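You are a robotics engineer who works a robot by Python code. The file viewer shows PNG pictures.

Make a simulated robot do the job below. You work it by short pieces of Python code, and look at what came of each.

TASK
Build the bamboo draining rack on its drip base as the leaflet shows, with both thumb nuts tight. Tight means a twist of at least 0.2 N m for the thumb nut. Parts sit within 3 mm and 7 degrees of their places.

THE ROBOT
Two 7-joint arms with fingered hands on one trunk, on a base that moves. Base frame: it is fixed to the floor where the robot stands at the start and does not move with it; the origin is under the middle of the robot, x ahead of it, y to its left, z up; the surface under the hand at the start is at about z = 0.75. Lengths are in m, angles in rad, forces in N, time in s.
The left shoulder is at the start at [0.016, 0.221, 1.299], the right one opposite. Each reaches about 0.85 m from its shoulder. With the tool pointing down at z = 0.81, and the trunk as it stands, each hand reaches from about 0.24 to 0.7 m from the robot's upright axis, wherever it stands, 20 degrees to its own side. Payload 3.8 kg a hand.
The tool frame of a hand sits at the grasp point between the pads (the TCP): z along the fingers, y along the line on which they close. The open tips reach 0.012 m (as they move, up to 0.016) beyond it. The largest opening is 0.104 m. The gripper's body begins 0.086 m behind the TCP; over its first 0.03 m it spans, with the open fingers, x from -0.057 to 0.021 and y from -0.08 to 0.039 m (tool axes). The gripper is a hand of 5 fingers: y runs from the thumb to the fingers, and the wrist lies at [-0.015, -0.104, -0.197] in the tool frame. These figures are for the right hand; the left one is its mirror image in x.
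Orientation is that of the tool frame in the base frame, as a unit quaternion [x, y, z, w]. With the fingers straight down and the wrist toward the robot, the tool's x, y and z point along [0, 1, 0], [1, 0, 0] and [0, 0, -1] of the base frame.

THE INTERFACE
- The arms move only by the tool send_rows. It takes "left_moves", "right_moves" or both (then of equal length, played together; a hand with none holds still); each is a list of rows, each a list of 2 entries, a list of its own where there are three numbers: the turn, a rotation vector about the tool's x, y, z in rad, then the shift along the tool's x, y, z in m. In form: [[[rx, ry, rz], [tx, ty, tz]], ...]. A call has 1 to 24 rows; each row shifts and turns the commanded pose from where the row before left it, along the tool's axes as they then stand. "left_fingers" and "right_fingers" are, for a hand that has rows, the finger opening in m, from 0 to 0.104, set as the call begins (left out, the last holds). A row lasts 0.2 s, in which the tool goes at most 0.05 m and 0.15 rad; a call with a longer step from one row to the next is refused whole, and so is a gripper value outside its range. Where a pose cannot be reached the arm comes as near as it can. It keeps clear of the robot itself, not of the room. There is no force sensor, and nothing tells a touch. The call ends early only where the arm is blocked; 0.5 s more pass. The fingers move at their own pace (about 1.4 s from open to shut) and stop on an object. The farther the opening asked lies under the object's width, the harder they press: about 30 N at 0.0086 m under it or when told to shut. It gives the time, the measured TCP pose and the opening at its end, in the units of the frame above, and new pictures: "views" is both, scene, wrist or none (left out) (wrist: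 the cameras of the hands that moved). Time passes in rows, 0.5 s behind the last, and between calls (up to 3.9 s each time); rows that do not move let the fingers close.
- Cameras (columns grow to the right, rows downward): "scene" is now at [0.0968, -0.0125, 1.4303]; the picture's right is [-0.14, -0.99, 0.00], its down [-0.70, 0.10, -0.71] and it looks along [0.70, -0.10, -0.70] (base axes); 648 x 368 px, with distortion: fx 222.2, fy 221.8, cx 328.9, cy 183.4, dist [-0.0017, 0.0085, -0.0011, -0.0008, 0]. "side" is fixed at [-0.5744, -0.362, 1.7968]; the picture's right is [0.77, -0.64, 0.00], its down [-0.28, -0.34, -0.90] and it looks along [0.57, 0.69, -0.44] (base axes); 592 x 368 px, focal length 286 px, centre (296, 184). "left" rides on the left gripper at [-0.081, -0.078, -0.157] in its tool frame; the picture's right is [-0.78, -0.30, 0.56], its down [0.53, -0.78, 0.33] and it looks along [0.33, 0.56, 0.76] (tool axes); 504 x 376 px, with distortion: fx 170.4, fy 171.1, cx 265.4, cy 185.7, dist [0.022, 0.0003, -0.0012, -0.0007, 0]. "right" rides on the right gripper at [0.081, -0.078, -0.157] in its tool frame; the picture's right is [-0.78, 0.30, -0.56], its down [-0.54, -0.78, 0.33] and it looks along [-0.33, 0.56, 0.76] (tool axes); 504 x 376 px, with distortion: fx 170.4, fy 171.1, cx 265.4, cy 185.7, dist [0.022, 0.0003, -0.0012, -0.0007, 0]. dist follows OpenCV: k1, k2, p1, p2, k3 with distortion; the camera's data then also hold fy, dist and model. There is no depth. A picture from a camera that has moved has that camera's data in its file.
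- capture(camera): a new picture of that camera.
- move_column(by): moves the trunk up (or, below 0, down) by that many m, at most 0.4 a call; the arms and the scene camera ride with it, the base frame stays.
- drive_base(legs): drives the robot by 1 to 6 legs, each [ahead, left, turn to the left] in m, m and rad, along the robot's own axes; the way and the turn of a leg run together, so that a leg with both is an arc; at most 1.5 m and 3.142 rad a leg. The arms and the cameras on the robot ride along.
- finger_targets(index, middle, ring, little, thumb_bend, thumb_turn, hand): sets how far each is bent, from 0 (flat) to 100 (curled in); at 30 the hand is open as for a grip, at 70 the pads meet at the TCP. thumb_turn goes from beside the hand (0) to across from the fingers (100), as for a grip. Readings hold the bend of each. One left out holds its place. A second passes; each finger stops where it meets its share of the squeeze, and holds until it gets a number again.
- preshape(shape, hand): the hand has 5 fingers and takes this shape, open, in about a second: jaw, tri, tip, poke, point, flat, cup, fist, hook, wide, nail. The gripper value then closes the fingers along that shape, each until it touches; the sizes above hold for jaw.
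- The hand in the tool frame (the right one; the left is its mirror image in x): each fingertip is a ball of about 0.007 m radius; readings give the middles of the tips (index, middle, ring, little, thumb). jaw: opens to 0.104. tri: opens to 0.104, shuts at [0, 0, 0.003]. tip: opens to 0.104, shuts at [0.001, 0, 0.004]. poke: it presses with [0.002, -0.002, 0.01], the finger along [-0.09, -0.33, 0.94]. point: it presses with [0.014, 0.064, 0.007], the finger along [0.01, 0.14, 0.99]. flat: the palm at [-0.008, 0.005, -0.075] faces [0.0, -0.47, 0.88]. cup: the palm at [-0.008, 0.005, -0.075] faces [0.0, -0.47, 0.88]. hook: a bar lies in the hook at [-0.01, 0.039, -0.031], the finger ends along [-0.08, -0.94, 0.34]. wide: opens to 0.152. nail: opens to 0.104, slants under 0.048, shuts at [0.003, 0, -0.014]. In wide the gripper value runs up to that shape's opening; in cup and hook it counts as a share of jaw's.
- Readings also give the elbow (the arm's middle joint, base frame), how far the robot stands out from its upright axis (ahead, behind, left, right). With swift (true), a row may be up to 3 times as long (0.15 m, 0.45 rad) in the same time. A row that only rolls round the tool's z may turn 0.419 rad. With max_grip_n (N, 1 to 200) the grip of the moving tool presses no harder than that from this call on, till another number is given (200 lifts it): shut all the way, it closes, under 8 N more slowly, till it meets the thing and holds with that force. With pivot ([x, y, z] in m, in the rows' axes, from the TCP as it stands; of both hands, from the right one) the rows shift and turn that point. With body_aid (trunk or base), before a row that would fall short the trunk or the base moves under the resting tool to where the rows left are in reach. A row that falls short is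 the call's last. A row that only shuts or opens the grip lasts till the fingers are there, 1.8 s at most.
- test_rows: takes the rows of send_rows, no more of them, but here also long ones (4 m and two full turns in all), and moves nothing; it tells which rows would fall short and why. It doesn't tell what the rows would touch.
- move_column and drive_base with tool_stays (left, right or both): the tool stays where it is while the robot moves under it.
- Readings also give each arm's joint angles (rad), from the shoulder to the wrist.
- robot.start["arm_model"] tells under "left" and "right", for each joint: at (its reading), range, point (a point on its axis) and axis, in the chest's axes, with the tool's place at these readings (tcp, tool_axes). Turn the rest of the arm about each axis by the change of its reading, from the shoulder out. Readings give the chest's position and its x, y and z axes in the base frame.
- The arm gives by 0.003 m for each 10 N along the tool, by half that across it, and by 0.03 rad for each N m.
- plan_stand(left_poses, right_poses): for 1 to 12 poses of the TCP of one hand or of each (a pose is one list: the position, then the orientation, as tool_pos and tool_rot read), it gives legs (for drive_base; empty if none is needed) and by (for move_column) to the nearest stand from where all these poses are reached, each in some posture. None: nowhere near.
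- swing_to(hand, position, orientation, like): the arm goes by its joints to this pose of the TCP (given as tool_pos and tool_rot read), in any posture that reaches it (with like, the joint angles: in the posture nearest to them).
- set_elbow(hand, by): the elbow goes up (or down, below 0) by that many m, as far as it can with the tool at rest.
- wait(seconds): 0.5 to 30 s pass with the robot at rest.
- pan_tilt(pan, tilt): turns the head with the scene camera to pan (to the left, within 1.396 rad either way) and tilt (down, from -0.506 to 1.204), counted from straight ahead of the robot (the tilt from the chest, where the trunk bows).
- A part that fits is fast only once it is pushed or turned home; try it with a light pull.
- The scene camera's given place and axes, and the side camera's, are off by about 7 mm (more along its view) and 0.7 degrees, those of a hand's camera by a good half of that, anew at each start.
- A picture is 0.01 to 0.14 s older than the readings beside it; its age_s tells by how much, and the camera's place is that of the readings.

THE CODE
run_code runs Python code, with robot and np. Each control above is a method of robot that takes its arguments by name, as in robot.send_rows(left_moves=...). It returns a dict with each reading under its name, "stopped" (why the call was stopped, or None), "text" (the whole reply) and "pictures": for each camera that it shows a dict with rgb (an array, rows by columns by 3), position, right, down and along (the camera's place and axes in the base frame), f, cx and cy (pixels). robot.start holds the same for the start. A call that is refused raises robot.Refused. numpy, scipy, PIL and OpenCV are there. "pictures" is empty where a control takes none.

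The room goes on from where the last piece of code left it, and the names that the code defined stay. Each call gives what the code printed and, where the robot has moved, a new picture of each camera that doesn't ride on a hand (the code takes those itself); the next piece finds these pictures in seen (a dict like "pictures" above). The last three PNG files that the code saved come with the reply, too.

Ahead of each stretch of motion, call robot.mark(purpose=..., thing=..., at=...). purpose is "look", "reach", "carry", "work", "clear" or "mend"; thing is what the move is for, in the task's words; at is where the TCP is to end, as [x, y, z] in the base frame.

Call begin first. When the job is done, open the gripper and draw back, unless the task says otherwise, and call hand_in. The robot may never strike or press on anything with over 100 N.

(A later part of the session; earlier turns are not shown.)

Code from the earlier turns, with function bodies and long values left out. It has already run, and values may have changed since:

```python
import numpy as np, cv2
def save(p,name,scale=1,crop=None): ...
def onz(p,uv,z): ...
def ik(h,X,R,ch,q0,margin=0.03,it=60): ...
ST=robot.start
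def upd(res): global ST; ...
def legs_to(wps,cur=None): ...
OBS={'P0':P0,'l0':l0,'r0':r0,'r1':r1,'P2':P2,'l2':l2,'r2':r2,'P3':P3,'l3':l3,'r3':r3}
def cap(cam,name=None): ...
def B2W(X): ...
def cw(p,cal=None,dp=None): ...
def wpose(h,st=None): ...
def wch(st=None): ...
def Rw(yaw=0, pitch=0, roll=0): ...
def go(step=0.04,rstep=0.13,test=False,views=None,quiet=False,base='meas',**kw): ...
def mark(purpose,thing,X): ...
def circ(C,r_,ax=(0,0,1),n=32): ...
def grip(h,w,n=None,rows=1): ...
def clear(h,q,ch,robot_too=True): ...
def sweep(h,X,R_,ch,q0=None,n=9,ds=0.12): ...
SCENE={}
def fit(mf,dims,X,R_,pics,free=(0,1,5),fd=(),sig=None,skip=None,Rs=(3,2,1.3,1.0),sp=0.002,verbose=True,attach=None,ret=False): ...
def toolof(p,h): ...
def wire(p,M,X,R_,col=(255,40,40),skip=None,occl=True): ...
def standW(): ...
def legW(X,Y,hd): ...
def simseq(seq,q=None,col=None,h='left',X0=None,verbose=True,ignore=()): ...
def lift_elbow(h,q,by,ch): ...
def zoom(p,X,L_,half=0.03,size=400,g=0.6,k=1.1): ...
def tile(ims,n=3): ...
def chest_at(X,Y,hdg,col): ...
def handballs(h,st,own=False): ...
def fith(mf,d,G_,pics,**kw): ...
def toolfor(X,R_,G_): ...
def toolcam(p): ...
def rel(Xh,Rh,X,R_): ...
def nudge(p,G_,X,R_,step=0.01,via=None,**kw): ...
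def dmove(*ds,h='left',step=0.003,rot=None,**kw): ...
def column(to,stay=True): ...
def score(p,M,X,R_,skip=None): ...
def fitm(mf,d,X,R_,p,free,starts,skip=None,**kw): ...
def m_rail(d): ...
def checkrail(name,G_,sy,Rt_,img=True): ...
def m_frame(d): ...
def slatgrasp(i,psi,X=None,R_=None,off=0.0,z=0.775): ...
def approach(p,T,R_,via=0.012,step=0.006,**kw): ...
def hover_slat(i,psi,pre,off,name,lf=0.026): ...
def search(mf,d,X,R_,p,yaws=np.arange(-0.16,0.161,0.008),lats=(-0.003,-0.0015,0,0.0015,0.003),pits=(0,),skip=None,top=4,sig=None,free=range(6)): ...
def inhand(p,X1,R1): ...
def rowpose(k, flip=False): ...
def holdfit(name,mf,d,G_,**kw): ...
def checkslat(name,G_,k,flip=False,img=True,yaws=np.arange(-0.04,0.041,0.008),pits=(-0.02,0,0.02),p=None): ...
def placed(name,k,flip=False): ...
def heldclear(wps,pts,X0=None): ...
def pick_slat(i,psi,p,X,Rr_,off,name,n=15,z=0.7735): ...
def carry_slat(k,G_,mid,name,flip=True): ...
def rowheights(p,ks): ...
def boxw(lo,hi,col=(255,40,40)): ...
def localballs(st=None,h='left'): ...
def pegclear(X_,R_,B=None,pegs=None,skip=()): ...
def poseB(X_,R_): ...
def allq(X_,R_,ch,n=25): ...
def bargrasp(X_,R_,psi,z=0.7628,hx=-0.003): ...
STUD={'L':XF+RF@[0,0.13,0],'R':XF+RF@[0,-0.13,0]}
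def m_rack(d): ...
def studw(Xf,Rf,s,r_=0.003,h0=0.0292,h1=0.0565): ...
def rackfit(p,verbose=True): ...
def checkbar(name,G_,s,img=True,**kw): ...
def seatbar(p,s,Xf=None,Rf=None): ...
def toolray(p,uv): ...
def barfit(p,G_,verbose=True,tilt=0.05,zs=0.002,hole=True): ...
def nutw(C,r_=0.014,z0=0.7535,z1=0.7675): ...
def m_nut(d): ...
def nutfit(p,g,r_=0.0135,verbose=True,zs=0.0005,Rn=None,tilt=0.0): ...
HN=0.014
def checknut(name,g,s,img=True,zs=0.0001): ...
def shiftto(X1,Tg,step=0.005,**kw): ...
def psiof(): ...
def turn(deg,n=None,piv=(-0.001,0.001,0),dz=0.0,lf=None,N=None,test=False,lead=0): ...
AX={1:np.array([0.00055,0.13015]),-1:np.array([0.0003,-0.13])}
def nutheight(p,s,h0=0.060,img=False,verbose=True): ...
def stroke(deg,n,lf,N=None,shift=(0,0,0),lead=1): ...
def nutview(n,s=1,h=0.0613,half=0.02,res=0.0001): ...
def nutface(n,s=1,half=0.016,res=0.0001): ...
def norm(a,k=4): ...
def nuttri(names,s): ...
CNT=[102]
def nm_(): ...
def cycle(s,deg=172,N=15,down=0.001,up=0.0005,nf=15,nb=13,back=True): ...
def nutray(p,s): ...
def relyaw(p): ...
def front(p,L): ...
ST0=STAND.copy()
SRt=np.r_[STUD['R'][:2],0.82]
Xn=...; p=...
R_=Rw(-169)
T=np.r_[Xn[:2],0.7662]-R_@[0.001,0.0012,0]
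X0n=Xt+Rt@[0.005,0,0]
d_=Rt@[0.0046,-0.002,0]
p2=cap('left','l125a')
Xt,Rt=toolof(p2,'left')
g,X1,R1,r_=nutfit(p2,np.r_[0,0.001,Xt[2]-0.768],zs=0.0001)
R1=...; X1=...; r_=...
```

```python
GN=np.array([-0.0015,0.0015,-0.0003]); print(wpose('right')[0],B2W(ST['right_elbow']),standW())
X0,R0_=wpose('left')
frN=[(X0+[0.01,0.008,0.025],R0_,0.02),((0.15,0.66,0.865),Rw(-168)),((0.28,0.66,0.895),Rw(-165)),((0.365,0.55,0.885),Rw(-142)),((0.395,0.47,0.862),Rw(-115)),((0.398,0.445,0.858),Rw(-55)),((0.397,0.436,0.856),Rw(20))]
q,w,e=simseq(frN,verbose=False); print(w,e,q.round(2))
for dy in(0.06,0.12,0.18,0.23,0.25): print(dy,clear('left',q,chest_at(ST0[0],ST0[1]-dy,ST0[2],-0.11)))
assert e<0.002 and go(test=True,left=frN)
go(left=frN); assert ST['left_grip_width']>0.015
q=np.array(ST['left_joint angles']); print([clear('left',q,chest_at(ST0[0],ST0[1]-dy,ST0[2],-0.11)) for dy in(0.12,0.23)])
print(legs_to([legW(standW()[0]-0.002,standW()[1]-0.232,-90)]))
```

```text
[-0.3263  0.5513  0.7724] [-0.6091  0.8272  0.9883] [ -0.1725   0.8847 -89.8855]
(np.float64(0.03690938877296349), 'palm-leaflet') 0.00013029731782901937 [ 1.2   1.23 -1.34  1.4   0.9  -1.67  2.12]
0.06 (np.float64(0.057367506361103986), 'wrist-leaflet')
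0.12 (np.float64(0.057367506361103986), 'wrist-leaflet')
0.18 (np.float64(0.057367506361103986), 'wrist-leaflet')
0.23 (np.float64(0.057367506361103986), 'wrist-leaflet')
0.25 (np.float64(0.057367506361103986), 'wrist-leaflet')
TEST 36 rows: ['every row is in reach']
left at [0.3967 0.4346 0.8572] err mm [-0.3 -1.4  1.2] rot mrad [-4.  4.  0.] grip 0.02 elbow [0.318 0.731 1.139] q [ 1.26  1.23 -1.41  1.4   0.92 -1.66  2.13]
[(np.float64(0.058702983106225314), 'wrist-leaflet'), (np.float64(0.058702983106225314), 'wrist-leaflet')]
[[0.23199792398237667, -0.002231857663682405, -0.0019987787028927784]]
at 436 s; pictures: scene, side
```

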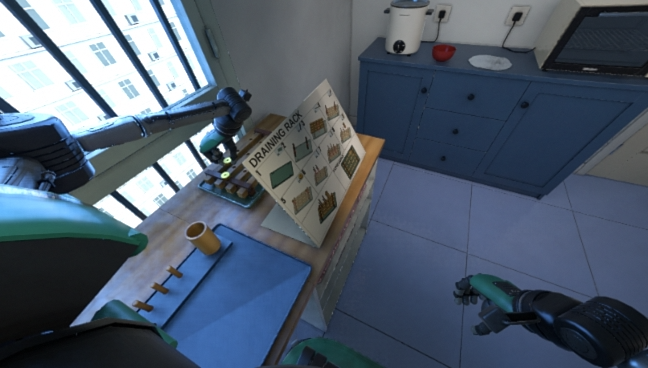

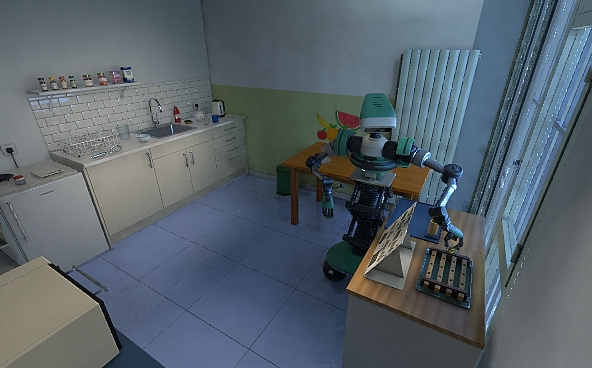

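```python
c=cw(cap('scene')); print('cabinet foot',onz(c,np.array([325.,334.]),0.0),'base front',onz(c,np.array([330.,341.]),0.25))
STAND=ST0.copy()
for col in(-0.24,-0.27,-0.29,-0.31):
    ch=chest_at(*STAND,col); s=f'{col} '
    for a in range(10,-131,-10):
        qs,e=sweep('left',SRt,Rw(a),ch,np.array([1.5,0.95,-0.9,0.7,1.4,-1.0,-0.45+0.02*(a+90)]),n=5)
        if not qs: s+=f'|{a}:-- '; continue
        cs=[clear('left',q,ch)[0] for q in qs]; i=int(np.argmax(cs)); s+=f'|{a}:{cs[i]*1e3:.0f} q4={qs[i][3]:.2f} '
    print(s)
```

```text
cabinet foot [[0.0162 0.6339 0.    ]] base front [[-0.0396  0.6707  0.25  ]]
-0.24 |10:-- |0:-- |-10:-15 q4=0.56 |-20:16 q4=0.74 |-30:37 q4=0.84 |-40:53 q4=0.90 |-50:65 q4=0.92 |-60:71 q4=0.91 |-70:72 q4=0.86 |-80:66 q4=0.77 |-90:51 q4=0.63 |-100:4 q4=0.28 |-110:-- |-120:-- |-130:-- 
-0.27 |10:-- |0:-29 q4=0.52 |-10:5 q4=0.74 |-20:30 q4=0.87 |-30:46 q4=0.95 |-40:60 q4=1.00 |-50:71 q4=1.02 |-60:78 q4=1.01 |-70:80 q4=0.97 |-80:76 q4=0.89 |-90:66 q4=0.77 |-100:44 q4=0.57 |-110:-- |-120:-- |-130:-- 
-0.29 |10:-52 q4=0.19 |0:-4 q4=0.64 |-10:23 q4=0.82 |-20:40 q4=0.94 |-30:51 q4=1.01 |-40:65 q4=1.06 |-50:72 q4=1.08 |-60:79 q4=1.06 |-70:75 q4=1.02 |-80:71 q4=0.95 |-90:69 q4=0.84 |-100:55 q4=0.67 |-110:15 q4=0.33 |-120:-- |-130:-- 
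-0.31 |10:-24 q4=0.45 |0:14 q4=0.72 |-10:38 q4=0.88 |-20:44 q4=0.98 |-30:54 q4=1.06 |-40:63 q4=1.10 |-50:65 q4=1.11 |-60:59 q4=1.10 |-70:54 q4=1.06 |-80:52 q4=0.99 |-90:51 q4=0.88 |-100:54 q4=0.73 |-110:39 q4=0.47 |-120:-- |-130:--
at 436 s; pictures: none, as the robot has not moved
```

```python
w1=[((0.398,0.35,0.855),Rw(-50))]
q1,w,e=simseq(w1)
for col in(-0.29,-0.305):
  for by in(0,0.03,0.06):
    print('col',col,'by',by)
    q2,w,e=simseq([col],q=q1,X0=(np.array(w1[0][0]),w1[0][1]),verbose=False)
    if by: q2=lift_elbow('left',q2,by,chest_at(*STAND,col)); q2=q2[0] if isinstance(q2,tuple) else q2
    simseq([(SRt+[0,0,0.03],Rw(-15))]+[(SRt,Rw(a)) for a in(-15,-60,-103)],q=q2,col=col,X0=(np.array(w1[0][0]),w1[0][1]))
```

```text
[0.398 0.35  0.855] err 0.0000 clear 0.057 wrist-leaflet q [ 1.26  1.32 -1.44  1.37  0.96 -0.86  1.03] elbow [0.327 0.755 1.148]
col -0.29 by 0
  [0.398 0.204 0.85 ] err 0.0002 clear 0.021 elbow-leaflet q [ 1.86  0.86 -1.13  0.86  0.66 -1.59  1.17] elbow [0.256 0.564 0.973]
  [0.398 0.204 0.82 ] err 0.0000 clear 0.026 elbow-leaflet q [ 1.8   0.87 -1.13  0.88  0.67 -1.55  1.21] elbow [0.259 0.567 0.96 ]
  [0.398 0.204 0.82 ] err 0.0000 clear 0.019 elbow-cup q [ 1.7   1.09 -1.04  1.06  1.04 -1.2   0.45] elbow [0.3   0.62  0.953]
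  [0.398 0.204 0.82 ] err 0.0002 clear 0.019 elbow-cup q [ 1.78  0.95 -0.91  0.6   1.48 -1.26 -0.68] elbow [0.276 0.586 0.964]
col -0.29 by 0.03
  [0.398 0.204 0.85 ] err 0.0002 clear -0.026 elbow-cup q [ 1.66  0.73 -0.59  0.86  0.26 -1.67  1.02] elbow [0.236 0.549 0.937]
  [0.398 0.204 0.82 ] err 0.0002 clear 0.025 elbow-leaflet q [ 1.59  0.74 -0.58  0.88  0.27 -1.63  1.05] elbow [0.238 0.555 0.922]
  [0.398 0.204 0.82 ] err 0.0000 clear -0.008 elbow-cup q [ 1.42  0.93 -0.45  1.06  0.72 -1.35  0.32] elbow [0.279 0.602 0.907]
  [0.398 0.204 0.82 ] err 0.0001 clear -0.008 elbow-cup q [ 1.65  0.84 -0.41  0.6   1.07 -1.38 -0.72] elbow [0.263 0.573 0.944]
col -0.29 by 0.06
  [0.398 0.204 0.85 ] err 0.0002 clear 0.019 elbow-leaflet q [-0.64  2.44  0.51  0.86  1.7  -1.2   1.33] elbow [0.231 0.566 1.079]
  [0.398 0.204 0.82 ] err 0.0000 clear 0.014 elbow-leaflet q [-0.67  2.43  0.5   0.88  1.68 -1.15  1.38] elbow [0.233 0.564 1.07 ]
  [0.398 0.204 0.82 ] err 0.0001 clear 0.026 elbow-leaflet q [-0.58  2.15  0.62  1.06  1.74 -0.82  0.53] elbow [0.288 0.621 1.059]
  [0.398 0.204 0.82 ] err 0.0001 clear 0.038 elbow-leaflet q [-0.91  2.18  1.04  0.6   2.33 -1.05 -0.76] elbow [0.278 0.591 1.016]
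col -0.305 by 0
  [0.398 0.204 0.85 ] err 0.0001 clear 0.012 elbow-cup q [ 1.9   0.87 -1.09  0.89  0.65 -1.64  1.15] elbow [0.259 0.56  0.958]
  [0.398 0.204 0.82 ] err 0.0000 clear 0.036 elbow-leaflet q [ 1.84  0.89 -1.09  0.92  0.66 -1.6   1.19] elbow [0.263 0.565 0.945]
  [0.398 0.204 0.82 ] err 0.0000 clear 0.006 elbow-cup q [ 1.73  1.11 -1.    1.09  1.03 -1.25  0.44] elbow [0.303 0.617 0.938]
  [0.398 0.204 0.82 ] err 0.0001 clear 0.005 elbow-cup q [ 1.81  0.97 -0.89  0.65  1.45 -1.3  -0.65] elbow [0.281 0.585 0.948]
col -0.305 by 0.03
  [0.398 0.204 0.85 ] err 0.0002 clear -0.038 elbow-cup q [ 1.7   0.75 -0.59  0.89  0.26 -1.71  1.  ] elbow [0.24  0.545 0.924]
  [0.398 0.204 0.82 ] err 0.0000 clear 0.034 elbow-leaflet q [ 1.63  0.76 -0.58  0.92  0.28 -1.68  1.04] elbow [0.243 0.551 0.908]
  [0.398 0.204 0.82 ] err 0.0000 clear -0.012 elbow-cup q [ 1.46  0.95 -0.44  1.09  0.73 -1.4   0.32] elbow [0.282 0.598 0.894]
  [0.398 0.204 0.82 ] err 0.0002 clear -0.012 elbow-cup q [ 1.68  0.87 -0.41  0.65  1.08 -1.42 -0.69] elbow [0.268 0.571 0.928]
col -0.305 by 0.06
  [0.398 0.204 0.85 ] err 0.0002 clear 0.016 elbow-leaflet q [-0.55  2.42  0.5   0.89  1.69 -1.23  1.33] elbow [0.234 0.568 1.071]
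  [0.398 0.204 0.82 ] err 0.0000 clear 0.012 elbow-leaflet q [-0.59  2.41  0.49  0.92  1.67 -1.18  1.37] elbow [0.237 0.566 1.062]
  [0.398 0.204 0.82 ] err 0.0001 clear 0.022 elbow-leaflet q [-0.49  2.13  0.61  1.09  1.73 -0.86  0.53] elbow [0.291 0.623 1.047]
  [0.398 0.204 0.82 ] err 0.0002 clear 0.043 elbow-leaflet q [-0.81  2.15  1.    0.65  2.31 -1.06 -0.73] elbow [0.283 0.594 1.007]
at 436 s; pictures: none, as the robot has not moved
```

```python
def strokerange(q0,col,lim=0.025,z=0.82):
    ch=chest_at(*STAND,col); out={}
    for sg in(1,-1):
        q=q0.copy(); a=-60
        while True:
            qn,e=ik('left',np.r_[SRt[:2],z],Rw(a+sg*3),ch,q); c=clear('left',qn,ch)
            if e>5e-4 or c[0]<lim or qn[3]<0.42: out[sg]=(a,c[1] if c[0]<lim else 'reach'); break
            q=qn; a+=sg*3
    return out
for col in(-0.25,-0.265,-0.28,-0.295):
    q2,w,e=simseq([col,(SRt,Rw(-60))],q=q1,X0=(np.array(w1[0][0]),w1[0][1]),verbose=False); ch=chest_at(*STAND,col); print('col',col,'path',w)
    for by in(0,0.02,0.04):
        q3=lift_elbow('left',q2,by,ch) if by else q2; q3=q3[0] if isinstance(q3,tuple) else q3
        print('   ',by,q3.round(2),'c %.3f'%clear('left',q3,ch)[0],strokerange(q3,col))
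```

```text
col -0.25 path (np.float64(0.060016111730423094), 'elbow-cup')
    0 [ 1.64  1.04 -1.18  0.95  1.09 -1.06  0.46] c 0.060 {1: (-27, 'elbow-leaflet'), -1: (-96, 'elbow-leaflet')}
    0.02 [ 1.81  1.06 -1.49  0.95  1.24 -0.99  0.5 ] c 0.073 {1: (-27, 'elbow-leaflet'), -1: (-99, 'elbow-leaflet')}
    0.04 [ 1.98  1.05 -1.8   0.95  1.39 -0.92  0.52] c 0.074 {1: (-24, 'elbow-leaflet'), -1: (-99, 'elbow-leaflet')}
col -0.265 path (np.float64(0.04618647773652049), 'elbow-cup')
    0 [ 1.67  1.06 -1.15  1.    1.08 -1.11  0.46] c 0.046 {1: (-21, 'elbow-leaflet'), -1: (-102, 'elbow-leaflet')}
    0.02 [ 1.85  1.09 -1.46  1.    1.22 -1.04  0.5 ] c 0.066 {1: (-24, 'elbow-leaflet'), -1: (-102, 'elbow-leaflet')}
    0.04 [ 2.03  1.08 -1.76  1.    1.36 -0.96  0.52] c 0.077 {1: (-24, 'elbow-leaflet'), -1: (-102, 'elbow-leaflet')}
col -0.28 path (np.float64(0.0323006754123865), 'elbow-cup')
    0 [ 1.7   1.09 -1.12  1.04  1.07 -1.16  0.46] c 0.032 {1: (-18, 'elbow-leaflet'), -1: (-105, 'elbow-leaflet')}
    0.02 [ 1.89  1.11 -1.42  1.04  1.2  -1.09  0.5 ] c 0.052 {1: (-21, 'elbow-leaflet'), -1: (-105, 'elbow-leaflet')}
    0.04 [ 2.08  1.11 -1.73  1.04  1.33 -1.01  0.52] c 0.072 {1: (-21, 'elbow-leaflet'), -1: (-105, 'elbow-leaflet')}
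col -0.295 path (np.float64(0.01777107326634847), 'elbow-cup')
    0 [ 1.74  1.11 -1.08  1.07  1.06 -1.2   0.46] c 0.018 {1: (-60, 'elbow-cup'), -1: (-60, 'elbow-cup')}
    0.02 [ 1.93  1.14 -1.39  1.07  1.19 -1.13  0.49] c 0.037 {1: (-15, 'elbow-leaflet'), -1: (-108, 'elbow-leaflet')}
    0.04 [ 2.12  1.14 -1.69  1.07  1.31 -1.07  0.52] c 0.056 {1: (-18, 'elbow-leaflet'), -1: (-108, 'elbow-leaflet')}
at 436 s; pictures: none, as the robot has not moved
```

```python
go(left=w1); column(-0.28); assert ST['left_grip_width']>0.015
Rn0=Rw(-22); Tx=np.r_[STUD['R'][:2],0.816+HN+0.014]-Rn0@GN
w2=[(Tx+[0,0.05,0.004],Rw(-38)),(Tx,Rn0,0.02)]
q,w,e=simseq(w2+[(Tx-[0,0,0.025],Rn0),(Tx-[0,0,0.025],Rw(-60)),(Tx-[0,0,0.025],Rw(-102))])
if w[0]>0.022 and go(test=True,left=w2+[(Tx-[0,0,0.025],Rn0),(Tx-[0,0,0.025],Rw(-102))]):
    go(left=w2); print(clear('left',np.array(ST['left_joint angles']),wch())); p,GN,X1,St=checknut(nm_() if False else 'l126',GN,-1)
CNT[0]=130
```

```text
left at [0.3982 0.3509 0.8526] err mm [ 0.2  0.9 -2.4] rot mrad [ 3. -7. -1.] grip 0.0204 elbow [0.327 0.756 1.149] q [ 1.28  1.32 -1.47  1.38  0.95 -0.86  1.04]
col -0.28 [-0.1703  0.8161  1.0013] 0.349 
left at [0.3975 0.3517 0.8542] err mm [-0.5  1.7 -0.8] rot mrad [ 3. -7. -1.] grip 0.0204 elbow [0.345 0.766 0.996] q [ 1.71  1.62 -1.19  1.72  1.13 -1.29  0.83]
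  [0.397 0.256 0.848] err 0.0000 clear 0.043 elbow-cup q [ 1.75  1.22 -1.18  1.32  0.93 -1.41  0.96] elbow [0.317 0.655 0.979]
  [0.397 0.206 0.844] err 0.0001 clear 0.035 elbow-leaflet q [ 1.84  0.92 -1.21  0.93  0.77 -1.49  1.12] elbow [0.268 0.581 0.982]
  [0.397 0.206 0.819] err 0.0000 clear 0.039 elbow-leaflet q [ 1.79  0.93 -1.22  0.94  0.77 -1.46  1.16] elbow [0.27  0.584 0.973]
  [0.397 0.206 0.819] err 0.0000 clear 0.033 elbow-cup q [ 1.72  1.1  -1.15  1.05  1.09 -1.15  0.47] elbow [0.3   0.625 0.969]
  [0.397 0.206 0.819] err 0.0002 clear 0.032 elbow-cup q [ 1.76  0.96 -1.01  0.61  1.55 -1.21 -0.66] elbow [0.277 0.593 0.974]
TEST 18 rows: ['every row is in reach']
left at [0.3959 0.2046 0.8391] err mm [-1.1 -1.6 -4.6] rot mrad [5. 7. 1.] grip 0.0201 elbow [0.262 0.579 0.977] q [ 1.82  0.91 -1.17  0.91  0.75 -1.5   1.11]
(np.float64(0.03298573100288872), 'elbow-leaflet')
nut in tool [-1.4  1.8 -0.3] r 13.4 top off stud tip mm [ 0.1  0.5 23.9] tips [[-7.7, 16.2, 3.2], [9.1, 14.1, 2.8], [0.5, -16.5, 3.6]]
at 444 s; pictures: scene, side, a.png
```

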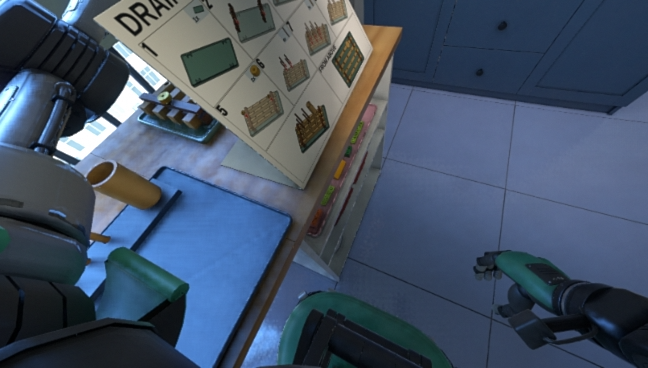

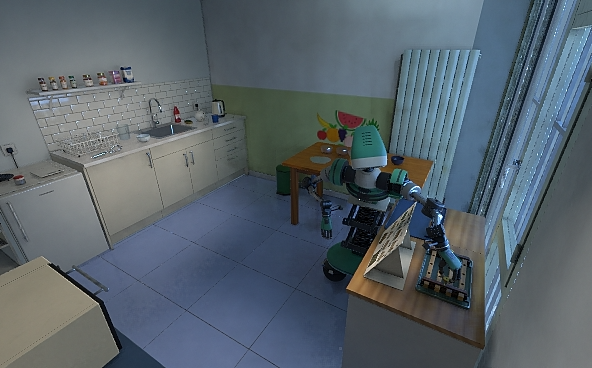

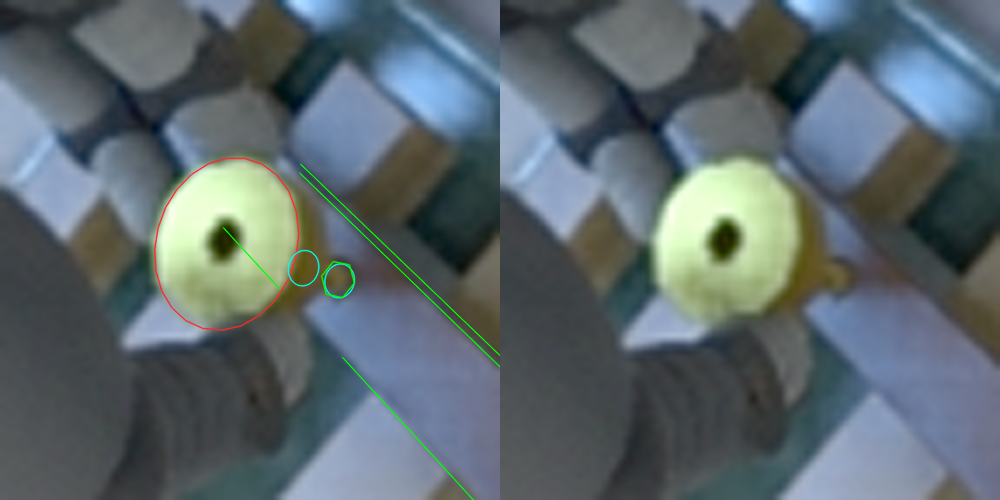

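```python
def mk_nut2(p,X_):
    v=cw(p)['position']-X_; a0=np.arctan2(v[1],v[0])
    def m(d):
        r_,h=d; c=circ((0,0,0),r_,n=36); a=a0+np.radians(np.linspace(-45,35,10)); c2=np.c_[r_*np.cos(a),r_*np.sin(a),-h+0*a]
        return dict(segs=np.vstack([np.stack([c[:-1],c[1:]],1),np.stack([c2[:-1],c2[1:]],1)]),boxes=[],cyl=[])
    return m
def nuttilt(p,X_,h=None,r_=0.0134):
    m=mk_nut2(p,X_); p.pop('occ',None); sc=dict(SCENE); SCENE.clear()
    try:
        if h is None: X1,R1,dd=fit(m,[r_,0.009],X_,np.eye(3),[p],free=(0,1),fd=(0,1),Rs=(2,1.5,1),sp=0.001)
        else: X1,R1,dd=fit(m,[r_,h],X_,np.eye(3),[p],free=(0,1,3,4),fd=(0,),sig=[.002,.002,.002,.06,.06,.06,.0004],Rs=(2,1.5,1),sp=0.001)
    finally: SCENE.update(sc)
    return X1,R1,dd,m
for n in('l94','l96','l100','l103'):
    Xf,Rf=rackfit(OBS[n],False); nuttilt(OBS[n],Xf+Rf@np.r_[AX[1],0.061])
ims=[]
for n,g in(('l87',np.array([-0.0008,0.002,-0.0012])),('l126',GN)):
    pp=OBS[n]; Xt,Rt=toolof(pp,'left'); X2,R2,dd,m=nuttilt(pp,Xt+Rt@g,0.0095); print(n,'axis in tool',(Rt.T@-R2[:,2]*1e3).round(0)); ims.append(zoom(pp,X2,[(s@R2.T+X2,(255,40,40)) for s in m(dd)['segs']],0.025,500))
save(np.hstack(ims),'a.png')
```

```text
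fit d [0.3 0.1 0.  0.  0.  0. ] dims [13.4 10.7] sd [0.1 0.1 0.1 0.4] n/med [(78, 0.12)]
fit d [0.1 0.2 0.  0.  0.  0. ] dims [13.4 10.8] sd [0.2 0.2 0.1 0.4] n/med [(68, 0.15)]
fit d [-0.2 -0.5  0.   0.   0.   0. ] dims [13.6  9.2] sd [0.2 0.1 0.1 0.4] n/med [(72, 0.14)]
fit d [-0.2  0.   0.   0.   0.   0. ] dims [13.6  9.2] sd [0.2 0.1 0.1 0.4] n/med [(75, 0.12)]
fit d [ 0.3 -0.1  0.  20.2 -2.4  0. ] dims [12.8  9.5] sd [ 0.3  0.2 39.5 40.7  0.3] n/med [(40, 0.2)]
l87 axis in tool [  15.    8. 1000.]
fit d [ 0.   0.2  0.  31.1 -3.9  0. ] dims [13.3  9.5] sd [ 0.2  0.3 35.4 31.   0.2] n/med [(38, 0.09)]
l126 axis in tool [  29.   -2. 1000.]
at 444 s; pictures: a.png
```

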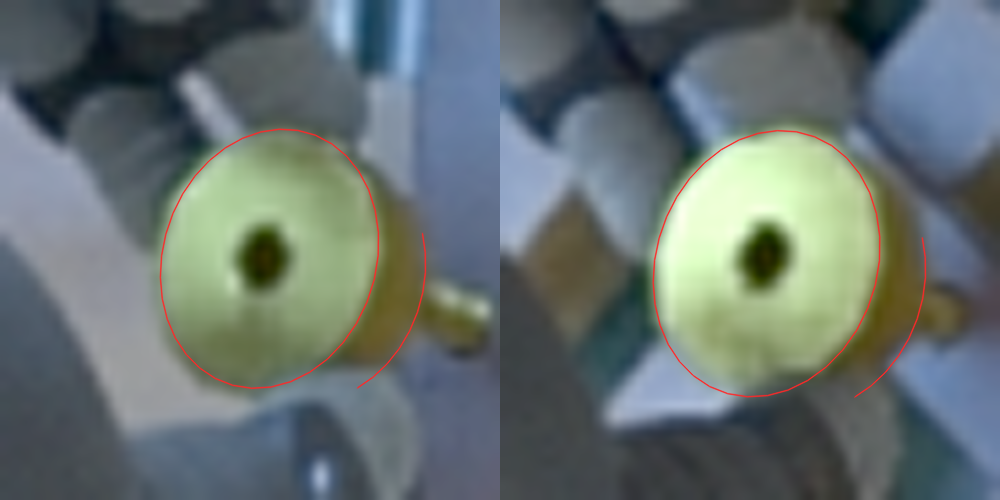

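```python
shiftto(X1,St+[0,0,HN+0.002])
p,GN,X1,St=checknut('l127',GN,-1,img=False)
d=St[:2]-X1[:2]; dz=X1[2]-St[2]
dmove((d[0],d[1],-0.0005),(0,0,-(dz-0.0005-0.009)),step=0.0025)
p,GN,X1,St=checknut('l128',GN,-1)
```

```text
shift [-0.1 -0.5 -7.9]
left at [0.3987 0.207  0.8325] err mm [ 1.8  1.3 -3.3] rot mrad [ 0. -4. -2.] grip 0.0193 elbow [0.266 0.582 0.975] q [ 1.8   0.92 -1.17  0.93  0.74 -1.49  1.12]
nut in tool [-1.4  2.  -0.3] r 13.2 top off stud tip mm [ 1.1  1.7 17.2] tips [[-8.0, 16.8, 3.4], [8.9, 14.9, 4.3], [0.5, -16.5, 3.6]]
left at [0.3966 0.2034 0.8303] err mm [ 0.8 -0.6  2.7] rot mrad [-6.  0. -2.] grip 0.0191 elbow [0.265 0.581 0.973] q [ 1.79  0.9  -1.17  0.91  0.74 -1.48  1.12]
nut in tool [-1.2  2.2 -0.3] r 13.5 top off stud tip mm [-0.2 -1.1 13.9] tips [[-7.3, 16.0, 2.8], [9.0, 14.1, 3.8], [0.5, -16.5, 3.6]]
at 446 s; pictures: scene, side, a.png
```

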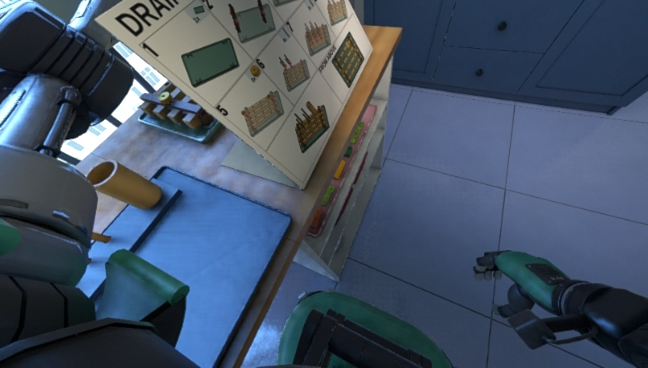

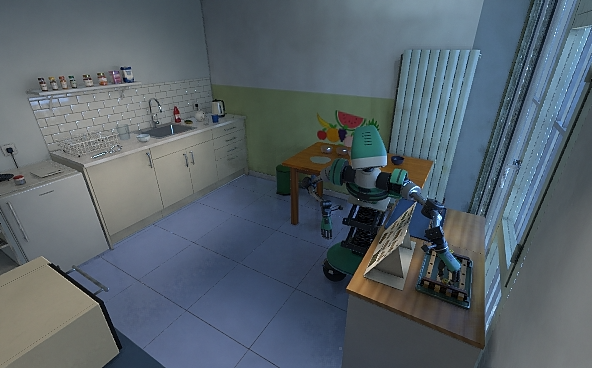

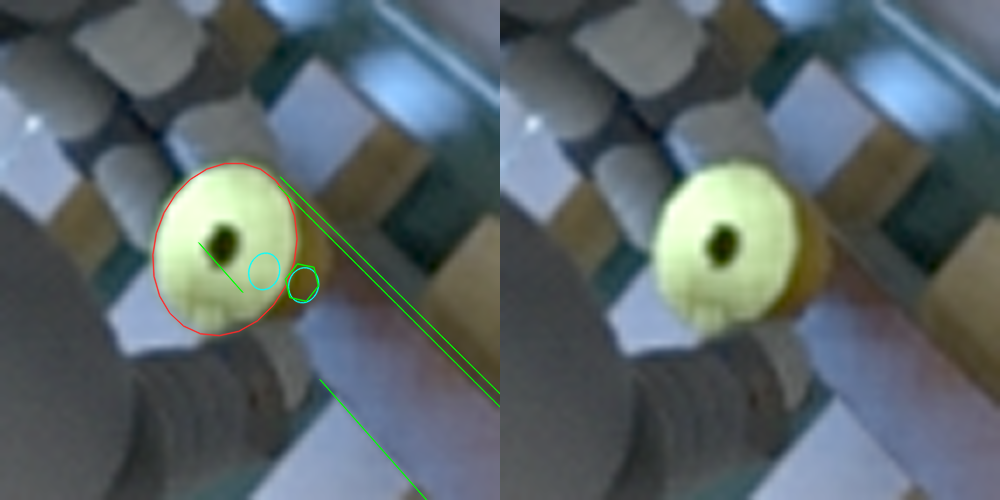

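```python
dmove((0,0,0.0035),(0.0003,0.0014,0),(0,0,-0.003),step=0.002)
p,GN,X1,St=checknut('l129',GN,-1)
```

```text
left at [0.3953 0.2045 0.8294] err mm [-0.8 -0.9  1.3] rot mrad [ 4. -1.  2.] grip 0.0188 elbow [0.265 0.578 0.972] q [ 1.79  0.91 -1.17  0.92  0.74 -1.48  1.12]
nut in tool [-1.9  2.1 -0.3] r 13.3 top off stud tip mm [-0.3 -0.9 13.8] tips [[-7.7, 17.5, 3.5], [9.0, 14.1, 3.8], [0.9, -17.8, 3.3]]
at 447 s; pictures: scene, side, a.png
```

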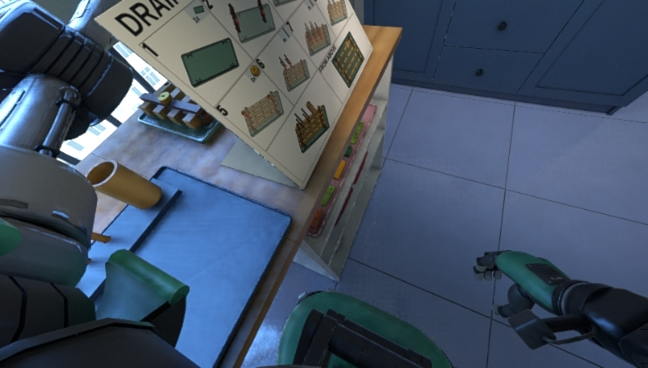

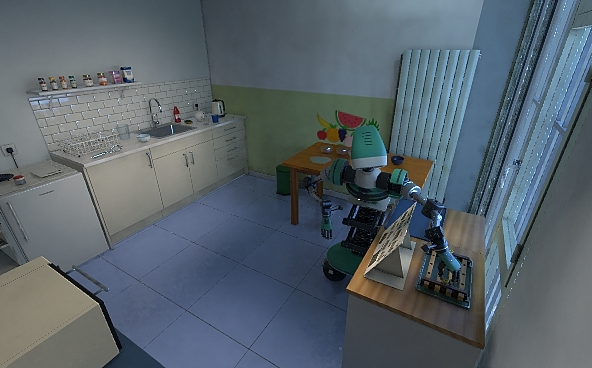

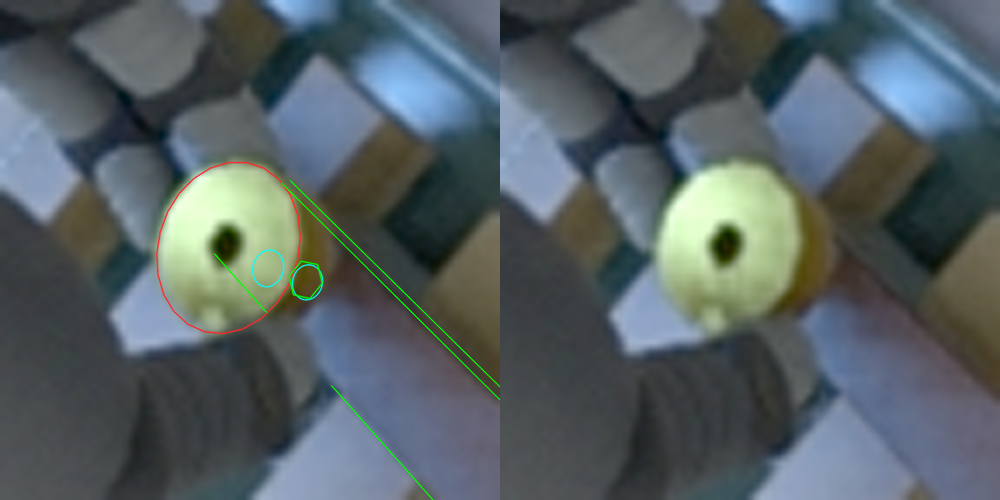

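```python
dmove((0,0,0.006),step=0.003)
p,GN,X1,St=checknut('l130',GN,-1,img=False)
CNT[0]=140
```

```text
left at [0.397  0.2046 0.8323] err mm [ 1.  -0.8 -1.8] rot mrad [3. 1. 0.] grip 0.019 elbow [0.265 0.579 0.977] q [ 1.79  0.91 -1.17  0.92  0.74 -1.48  1.12]
nut in tool [-1.8  1.8 -0.3] r 13.3 top off stud tip mm [-0.5 -0.9 16.1] tips [[-7.6, 16.2, 2.2], [9.0, 14.1, 3.8], [0.9, -17.8, 3.3]]
at 448 s; pictures: scene, side
```

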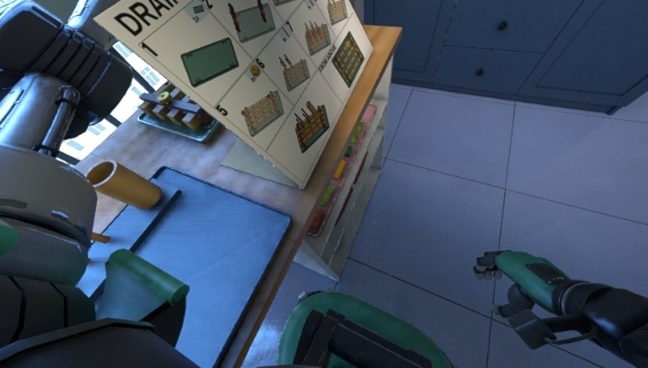

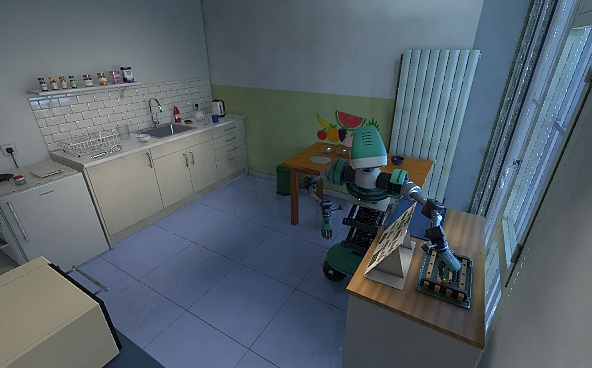

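```python
dmove((0.0005,0.0011,0),(0,0,-0.0012),step=0.002)
p,GN,X1,St=checknut('l131',GN,-1,img=False)
if np.linalg.norm(X1[:2]-St[:2]-[0,0.0002])<0.0007:
    dmove((0,0,-0.005),step=0.002); p,GN,X1,St=checknut('l132',GN,-1)
```

```text
left at [0.3953 0.2056 0.8304] err mm [-1.2 -1.  -2.5] rot mrad [0. 0. 0.] grip 0.019 elbow [0.268 0.581 0.973] q [ 1.79  0.91 -1.16  0.93  0.74 -1.49  1.12]
nut in tool [-1.8  1.8 -0.3] r 13.3 top off stud tip mm [-1.1  0.3 15. ] tips [[-7.6, 16.2, 2.2], [9.0, 14.1, 3.8], [0.7, -16.4, 3.2]]
at 449 s; pictures: scene, side
```

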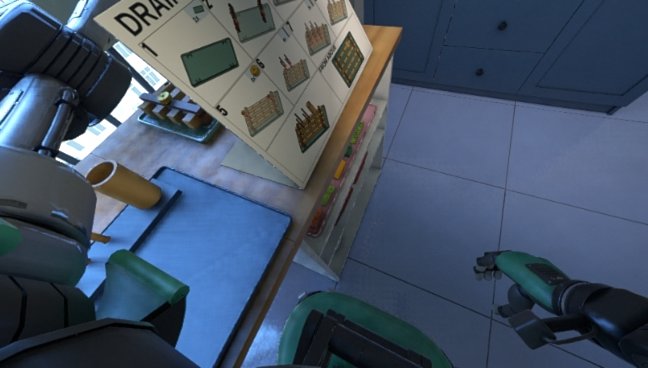

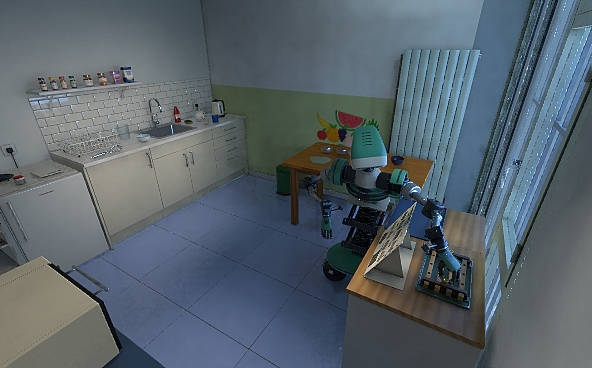

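```python
dmove((0.0012,0,0),(0,0,-0.004),step=0.002)
p,GN,X1,St=checknut('l132',GN,-1)
```

```text
left at [0.3972 0.2057 0.8271] err mm [-0.6 -0.8 -1.8] rot mrad [0. 0. 0.] grip 0.019 elbow [0.267 0.58  0.972] q [ 1.78  0.91 -1.16  0.92  0.74 -1.48  1.12]
nut in tool [-1.8  1.7 -0.3] r 13.2 top off stud tip mm [ 0.2  0.3 11.1] tips [[-7.6, 16.2, 2.2], [9.0, 14.1, 3.8], [0.7, -16.4, 3.2]]
at 450 s; pictures: scene, side, a.png
```

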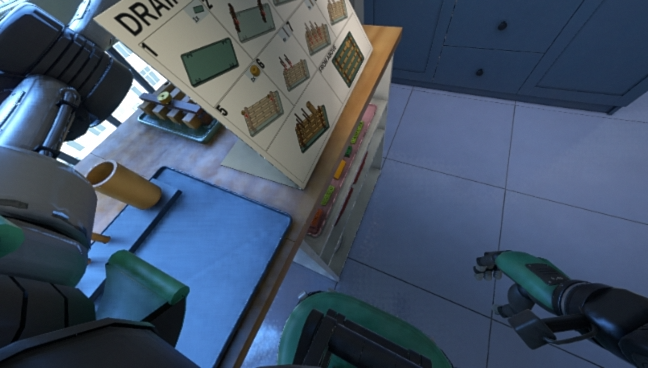

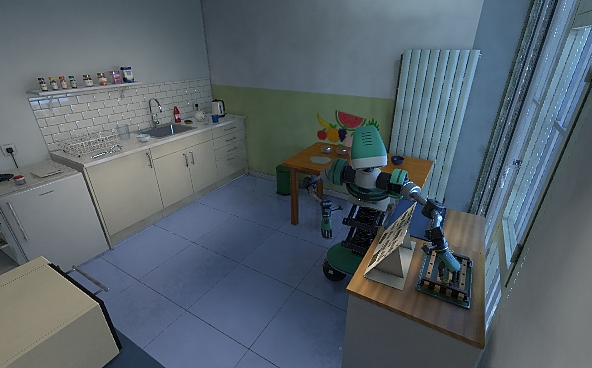

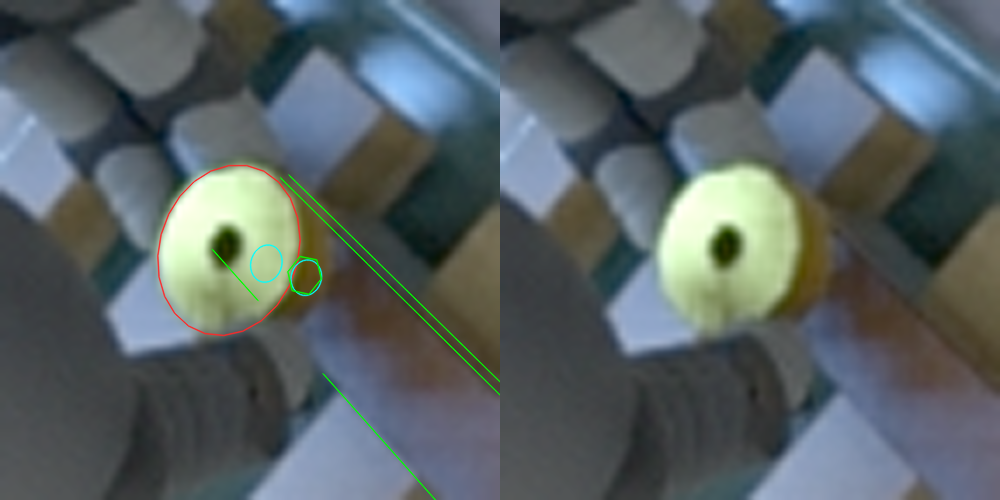

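```python
mark('work','thumb nut',(0.398,0.204,0.817))
dmove((0,0,-0.0085),step=0.003)
p,GN,X1,St=checknut('l133',GN,-1,img=False)
if X1[2]-St[2]<0.0065:
    turn(80,piv=(-0.0015,0.001,0)); print(clear('left',np.array(ST['left_joint angles']),wch()))
    upd(robot.send_rows(left_moves=[[[0,0,0],[0,0,0]]],left_fingers=0.033)); p=cap('left','l134'); h,off=nutheight(p,-1)
    stroke(-80,7,0.033,shift=(-off[0],-off[1],-off[2]+0.0005),lead=0); p=cap('left','l135'); h,off=nutheight(p,-1); nuttri(('l134','l135'),-1); print(clear('left',np.array(ST['left_joint angles']),wch()))
    save(tile([nutview(n,-1) for n in('l133','l134','l135')]),'a.png')
```

```text
left at [0.3978 0.2063 0.8213] err mm [ 0.  -0.2  0.9] rot mrad [-3. -3.  2.] grip 0.019 elbow [0.268 0.582 0.97 ] q [ 1.77  0.92 -1.16  0.93  0.74 -1.47  1.13]
nut in tool [-2.1  2.  -0.3] r 13.4 top off stud tip mm [0.4 0.8 5.7] tips [[-8.1, 16.0, 2.8], [9.2, 13.3, 2.8], [-0.9, -17.9, 3.1]]
psi -101.7 at [0.3992 0.2038 0.8216] z axis [-0.005 -0.003 -1.   ] grip 0.0186 q [ 1.76  0.92 -0.92  0.54  1.48 -1.24 -0.7 ] t 453.1
(np.float64(0.03879837927775173), 'elbow-leaflet')
nut top over bar seat 18.6 mm (side resid 0.6) TCP off nut top [ 3.3  3.5 -2.3]
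psi -21.9 at [0.3969 0.2001 0.8209] zax [0.001 0.002] grip 0.0331 tips [[-8.8, 23.6, 4.6], [7.8, 24.1, 3.2], [-0.3, -23.7, 2.8]] q [ 1.78  0.9  -1.16  0.9   0.73 -1.46  1.13] t 456.8
nut top over bar seat 19.9 mm (side resid 0.6) TCP off nut top [-1.4 -2.4 -1.4]
('l134', 'l135') nut xy [0.51 0.67] top over bar 19.19 resid [0.01, 0.01]
(np.float64(0.03285944051896021), 'elbow-leaflet')
l133 [-1.1 -0.7  0.1] [ 1.  3. -1.]
l134 [-2.3 -1.2  0.2] [ 7.  0. -2.]
l135 [-0.6 -0.2  0.5] [ 3.  3. -1.]
at 457 s; pictures: scene, side, a.png
```

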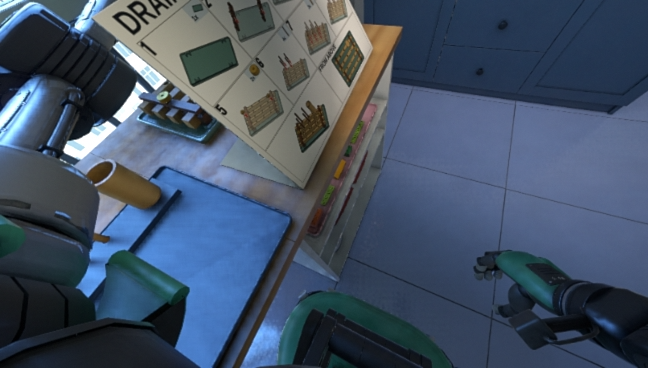

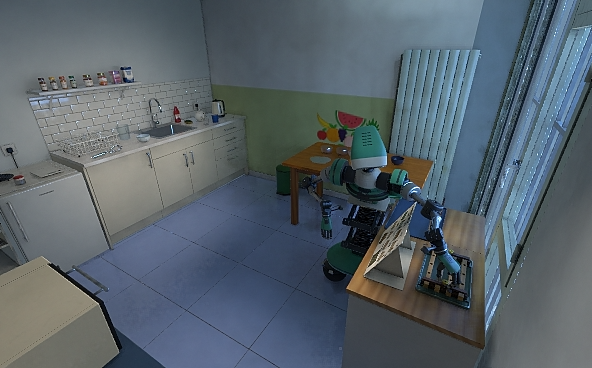

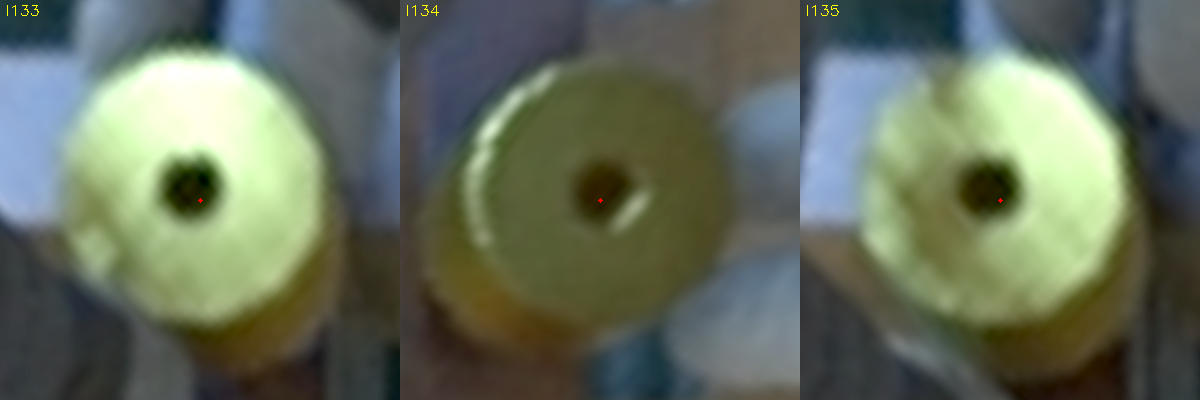

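```python
AX[-1]=np.array([0.0005,-0.1293])
def cyc(s,deg=80,N=14,down=0.0012,up=0.0012,n=6,meas=False,sh=(0,0)):
    stroke(deg,n,0.0,N=N,shift=(0,0,-down)); tp=np.array(ST['left_fingertips']); c1=clear('left',np.array(ST['left_joint angles']),wch())
    if meas:
        upd(robot.send_rows(left_moves=[[[0,0,0],[0,0,0]]],left_fingers=0.033)); a=nm_(); cap('left',a)
    stroke(-deg,n,0.033,shift=(sh[0],sh[1],up),lead=0 if meas else 1); c2=clear('left',np.array(ST['left_joint angles']),wch())
    if meas:
        b=nm_(); cap('left',b); nuttri((a,b),s); nutheight(OBS[a],s); nutheight(OBS[b],s); print('clear',round(c1[0],3),round(c2[0],3))
    assert min(c1[0],c2[0])>0.02,(c1,c2)
    return tp[4,0]
dmove((0.0009,0.003,0.0008),step=0.004)
for i in range(5): cyc(-1,meas=i in(1,4))
```

```text
left at [0.3966 0.2041 0.8225] err mm [-1.2  0.9  0.8] rot mrad [-3.  3. -4.] grip 0.0331 elbow [0.266 0.58  0.971] q [ 1.77  0.92 -1.16  0.93  0.74 -1.47  1.13]
psi -102.3 at [0.3972 0.2043 0.8204] zax [-0.007  0.001] grip 0.0176 tips [[-9.3, 15.3, 4.0], [8.7, 12.7, 2.8], [-0.4, -17.8, 2.9]] q [ 1.76  0.92 -0.92  0.54  1.47 -1.24 -0.7 ] t 460.0
psi -21.7 at [0.3978 0.2034 0.8237] zax [-0.003 -0.001] grip 0.0337 tips [[-8.9, 24.0, 4.0], [9.2, 23.8, 4.3], [-0.1, -25.2, 3.0]] q [ 1.79  0.91 -1.2   0.92  0.76 -1.46  1.14] t 463.0
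psi -102.3 at [0.3955 0.2042 0.8227] zax [-0.004 -0.005] grip 0.0164 tips [[-8.7, 12.1, 3.8], [9.1, 14.7, 3.7], [0.0, -19.9, 3.2]] q [ 1.75  0.92 -0.92  0.57  1.48 -1.24 -0.69] t 465.8
psi -21.8 at [0.3983 0.2038 0.8211] zax [0.001 0.002] grip 0.0351 tips [[-8.9, 24.2, 3.8], [8.6, 23.6, 3.9], [-0.6, -25.0, 2.5]] q [ 1.83  0.92 -1.25  0.92  0.78 -1.45  1.15] t 469.5
('l140', 'l141') nut xy [-0.09  0.24] top over bar 19.20 resid [0.18, 0.18]
nut top over bar seat 19.1 mm (side resid 0.8) TCP off nut top [ 0.3 -0.1 -2. ]
nut top over bar seat 18.4 mm (side resid 0.0) TCP off nut top [ 0.6 -0.6  0. ]
clear 0.041 0.035
psi -102.2 at [0.3956 0.203  0.8222] zax [-0.001  0.002] grip 0.0176 tips [[-8.9, 11.3, 3.7], [9.2, 13.8, 3.0], [-0.5, -20.3, 2.9]] q [ 1.77  0.93 -0.96  0.57  1.5  -1.24 -0.68] t 472.8
psi -21.9 at [0.3965 0.2039 0.8229] zax [0. 0.] grip 0.035 tips [[-8.9, 23.0, 3.6], [8.8, 23.8, 3.7], [-1.3, -23.8, 3.5]] q [ 1.81  0.92 -1.24  0.92  0.78 -1.45  1.14] t 475.9
psi -102.2 at [0.3961 0.205  0.8224] zax [-0.008 -0.002] grip 0.0189 tips [[-8.6, 14.3, 3.9], [9.8, 13.2, 3.2], [0.0, -18.3, 2.8]] q [ 1.77  0.93 -0.95  0.56  1.5  -1.23 -0.69] t 479.1
psi -22.0 at [0.3965 0.2038 0.8232] zax [0. 0.] grip 0.0347 tips [[-8.3, 22.5, 3.9], [9.1, 23.6, 3.3], [-0.6, -24.7, 3.9]] q [ 1.81  0.92 -1.24  0.91  0.78 -1.45  1.14] t 482.2
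psi -102.0 at [0.3963 0.2029 0.8225] zax [-0.01   0.001] grip 0.0185 tips [[-9.7, 14.8, 3.3], [8.8, 14.1, 3.3], [-1.1, -19.1, 2.6]] q [ 1.77  0.92 -0.95  0.53  1.5  -1.24 -0.7 ] t 484.9
psi -21.8 at [0.3979 0.2032 0.824 ] zax [-0.001 -0.004] grip 0.034 tips [[-9.0, 23.8, 3.9], [9.1, 24.5, 4.3], [0.2, -23.8, 3.3]] q [ 1.82  0.92 -1.26  0.91  0.79 -1.44  1.15] t 488.4
('l142', 'l143') nut xy [0.06 0.17] top over bar 18.48 resid [0.2, 0.2]
nut top over bar seat 18.6 mm (side resid 0.8) TCP off nut top [ 0.3 -0.1 -1. ]
nut top over bar seat 17.9 mm (side resid 0.2) TCP off nut top [ 0.1 -0.4  2.4]
clear 0.038 0.035
at 488 s; pictures: scene, side
```

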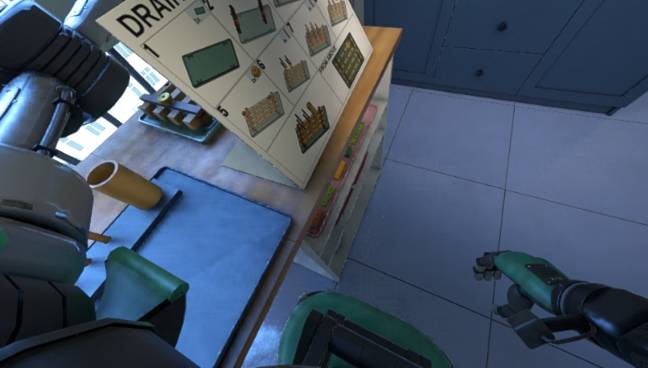

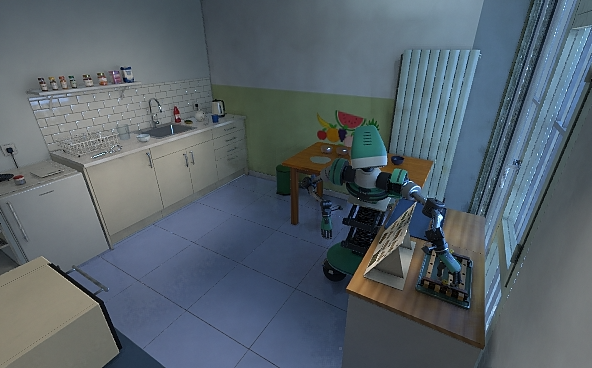

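```python
import io,contextlib
def quiet(f,*a,**k):
    b=io.StringIO()
    with contextlib.redirect_stdout(b): r_=f(*a,**k)
    for l in b.getvalue().split('\n'):
        if l and (not l.startswith('psi') or 'NOTE' in l): print(l)
    return r_
for i in range(8):
    t=quiet(cyc,-1,deg=81,down=0.0006 if i else 0.0012,up=0.0003,meas=i in(3,7)); print(i,'thumb x %.1f'%(t*1e3),'psi %.1f'%psiof(),np.round(ST['left_joint angles'],2))
    if t<-0.003: break
```

```text
0 thumb x -1.0 psi -21.9 [ 1.83  0.92 -1.28  0.92  0.8  -1.45  1.15]
1 thumb x -0.7 psi -21.6 [ 1.84  0.92 -1.29  0.91  0.82 -1.44  1.16]
2 thumb x -1.0 psi -21.9 [ 1.81  0.93 -1.26  0.94  0.79 -1.45  1.16]
('l144', 'l145') nut xy [0.99 0.5 ] top over bar 16.70 resid [0.05, 0.05]
nut top over bar seat 17.3 mm (side resid 0.3) TCP off nut top [ 0.4  1.4 -0.4]
nut top over bar seat 17.3 mm (side resid 0.1) TCP off nut top [-0.2  0.4  0.9]
clear 0.038 0.035
3 thumb x 0.5 psi -22.3 [ 1.81  0.92 -1.25  0.92  0.79 -1.44  1.15]
4 thumb x 0.5 psi -22.0 [ 1.85  0.93 -1.32  0.92  0.84 -1.43  1.16]
5 thumb x 1.0 psi -21.9 [ 1.86  0.92 -1.32  0.91  0.83 -1.44  1.16]
6 thumb x 0.1 psi -22.0 [ 1.85  0.93 -1.32  0.92  0.83 -1.43  1.17]
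('l146', 'l147') nut xy [0.07 0.22] top over bar 16.72 resid [0.23, 0.23]
nut top over bar seat 16.8 mm (side resid 0.7) TCP off nut top [ 0.1 -1.2 -1.5]
nut top over bar seat 16.4 mm (side resid 0.1) TCP off nut top [-0.5  0.4  0.7]
clear 0.037 0.036
7 thumb x -0.9 psi -22.0 [ 1.86  0.94 -1.34  0.93  0.84 -1.43  1.17]
at 536 s; pictures: scene, side
```

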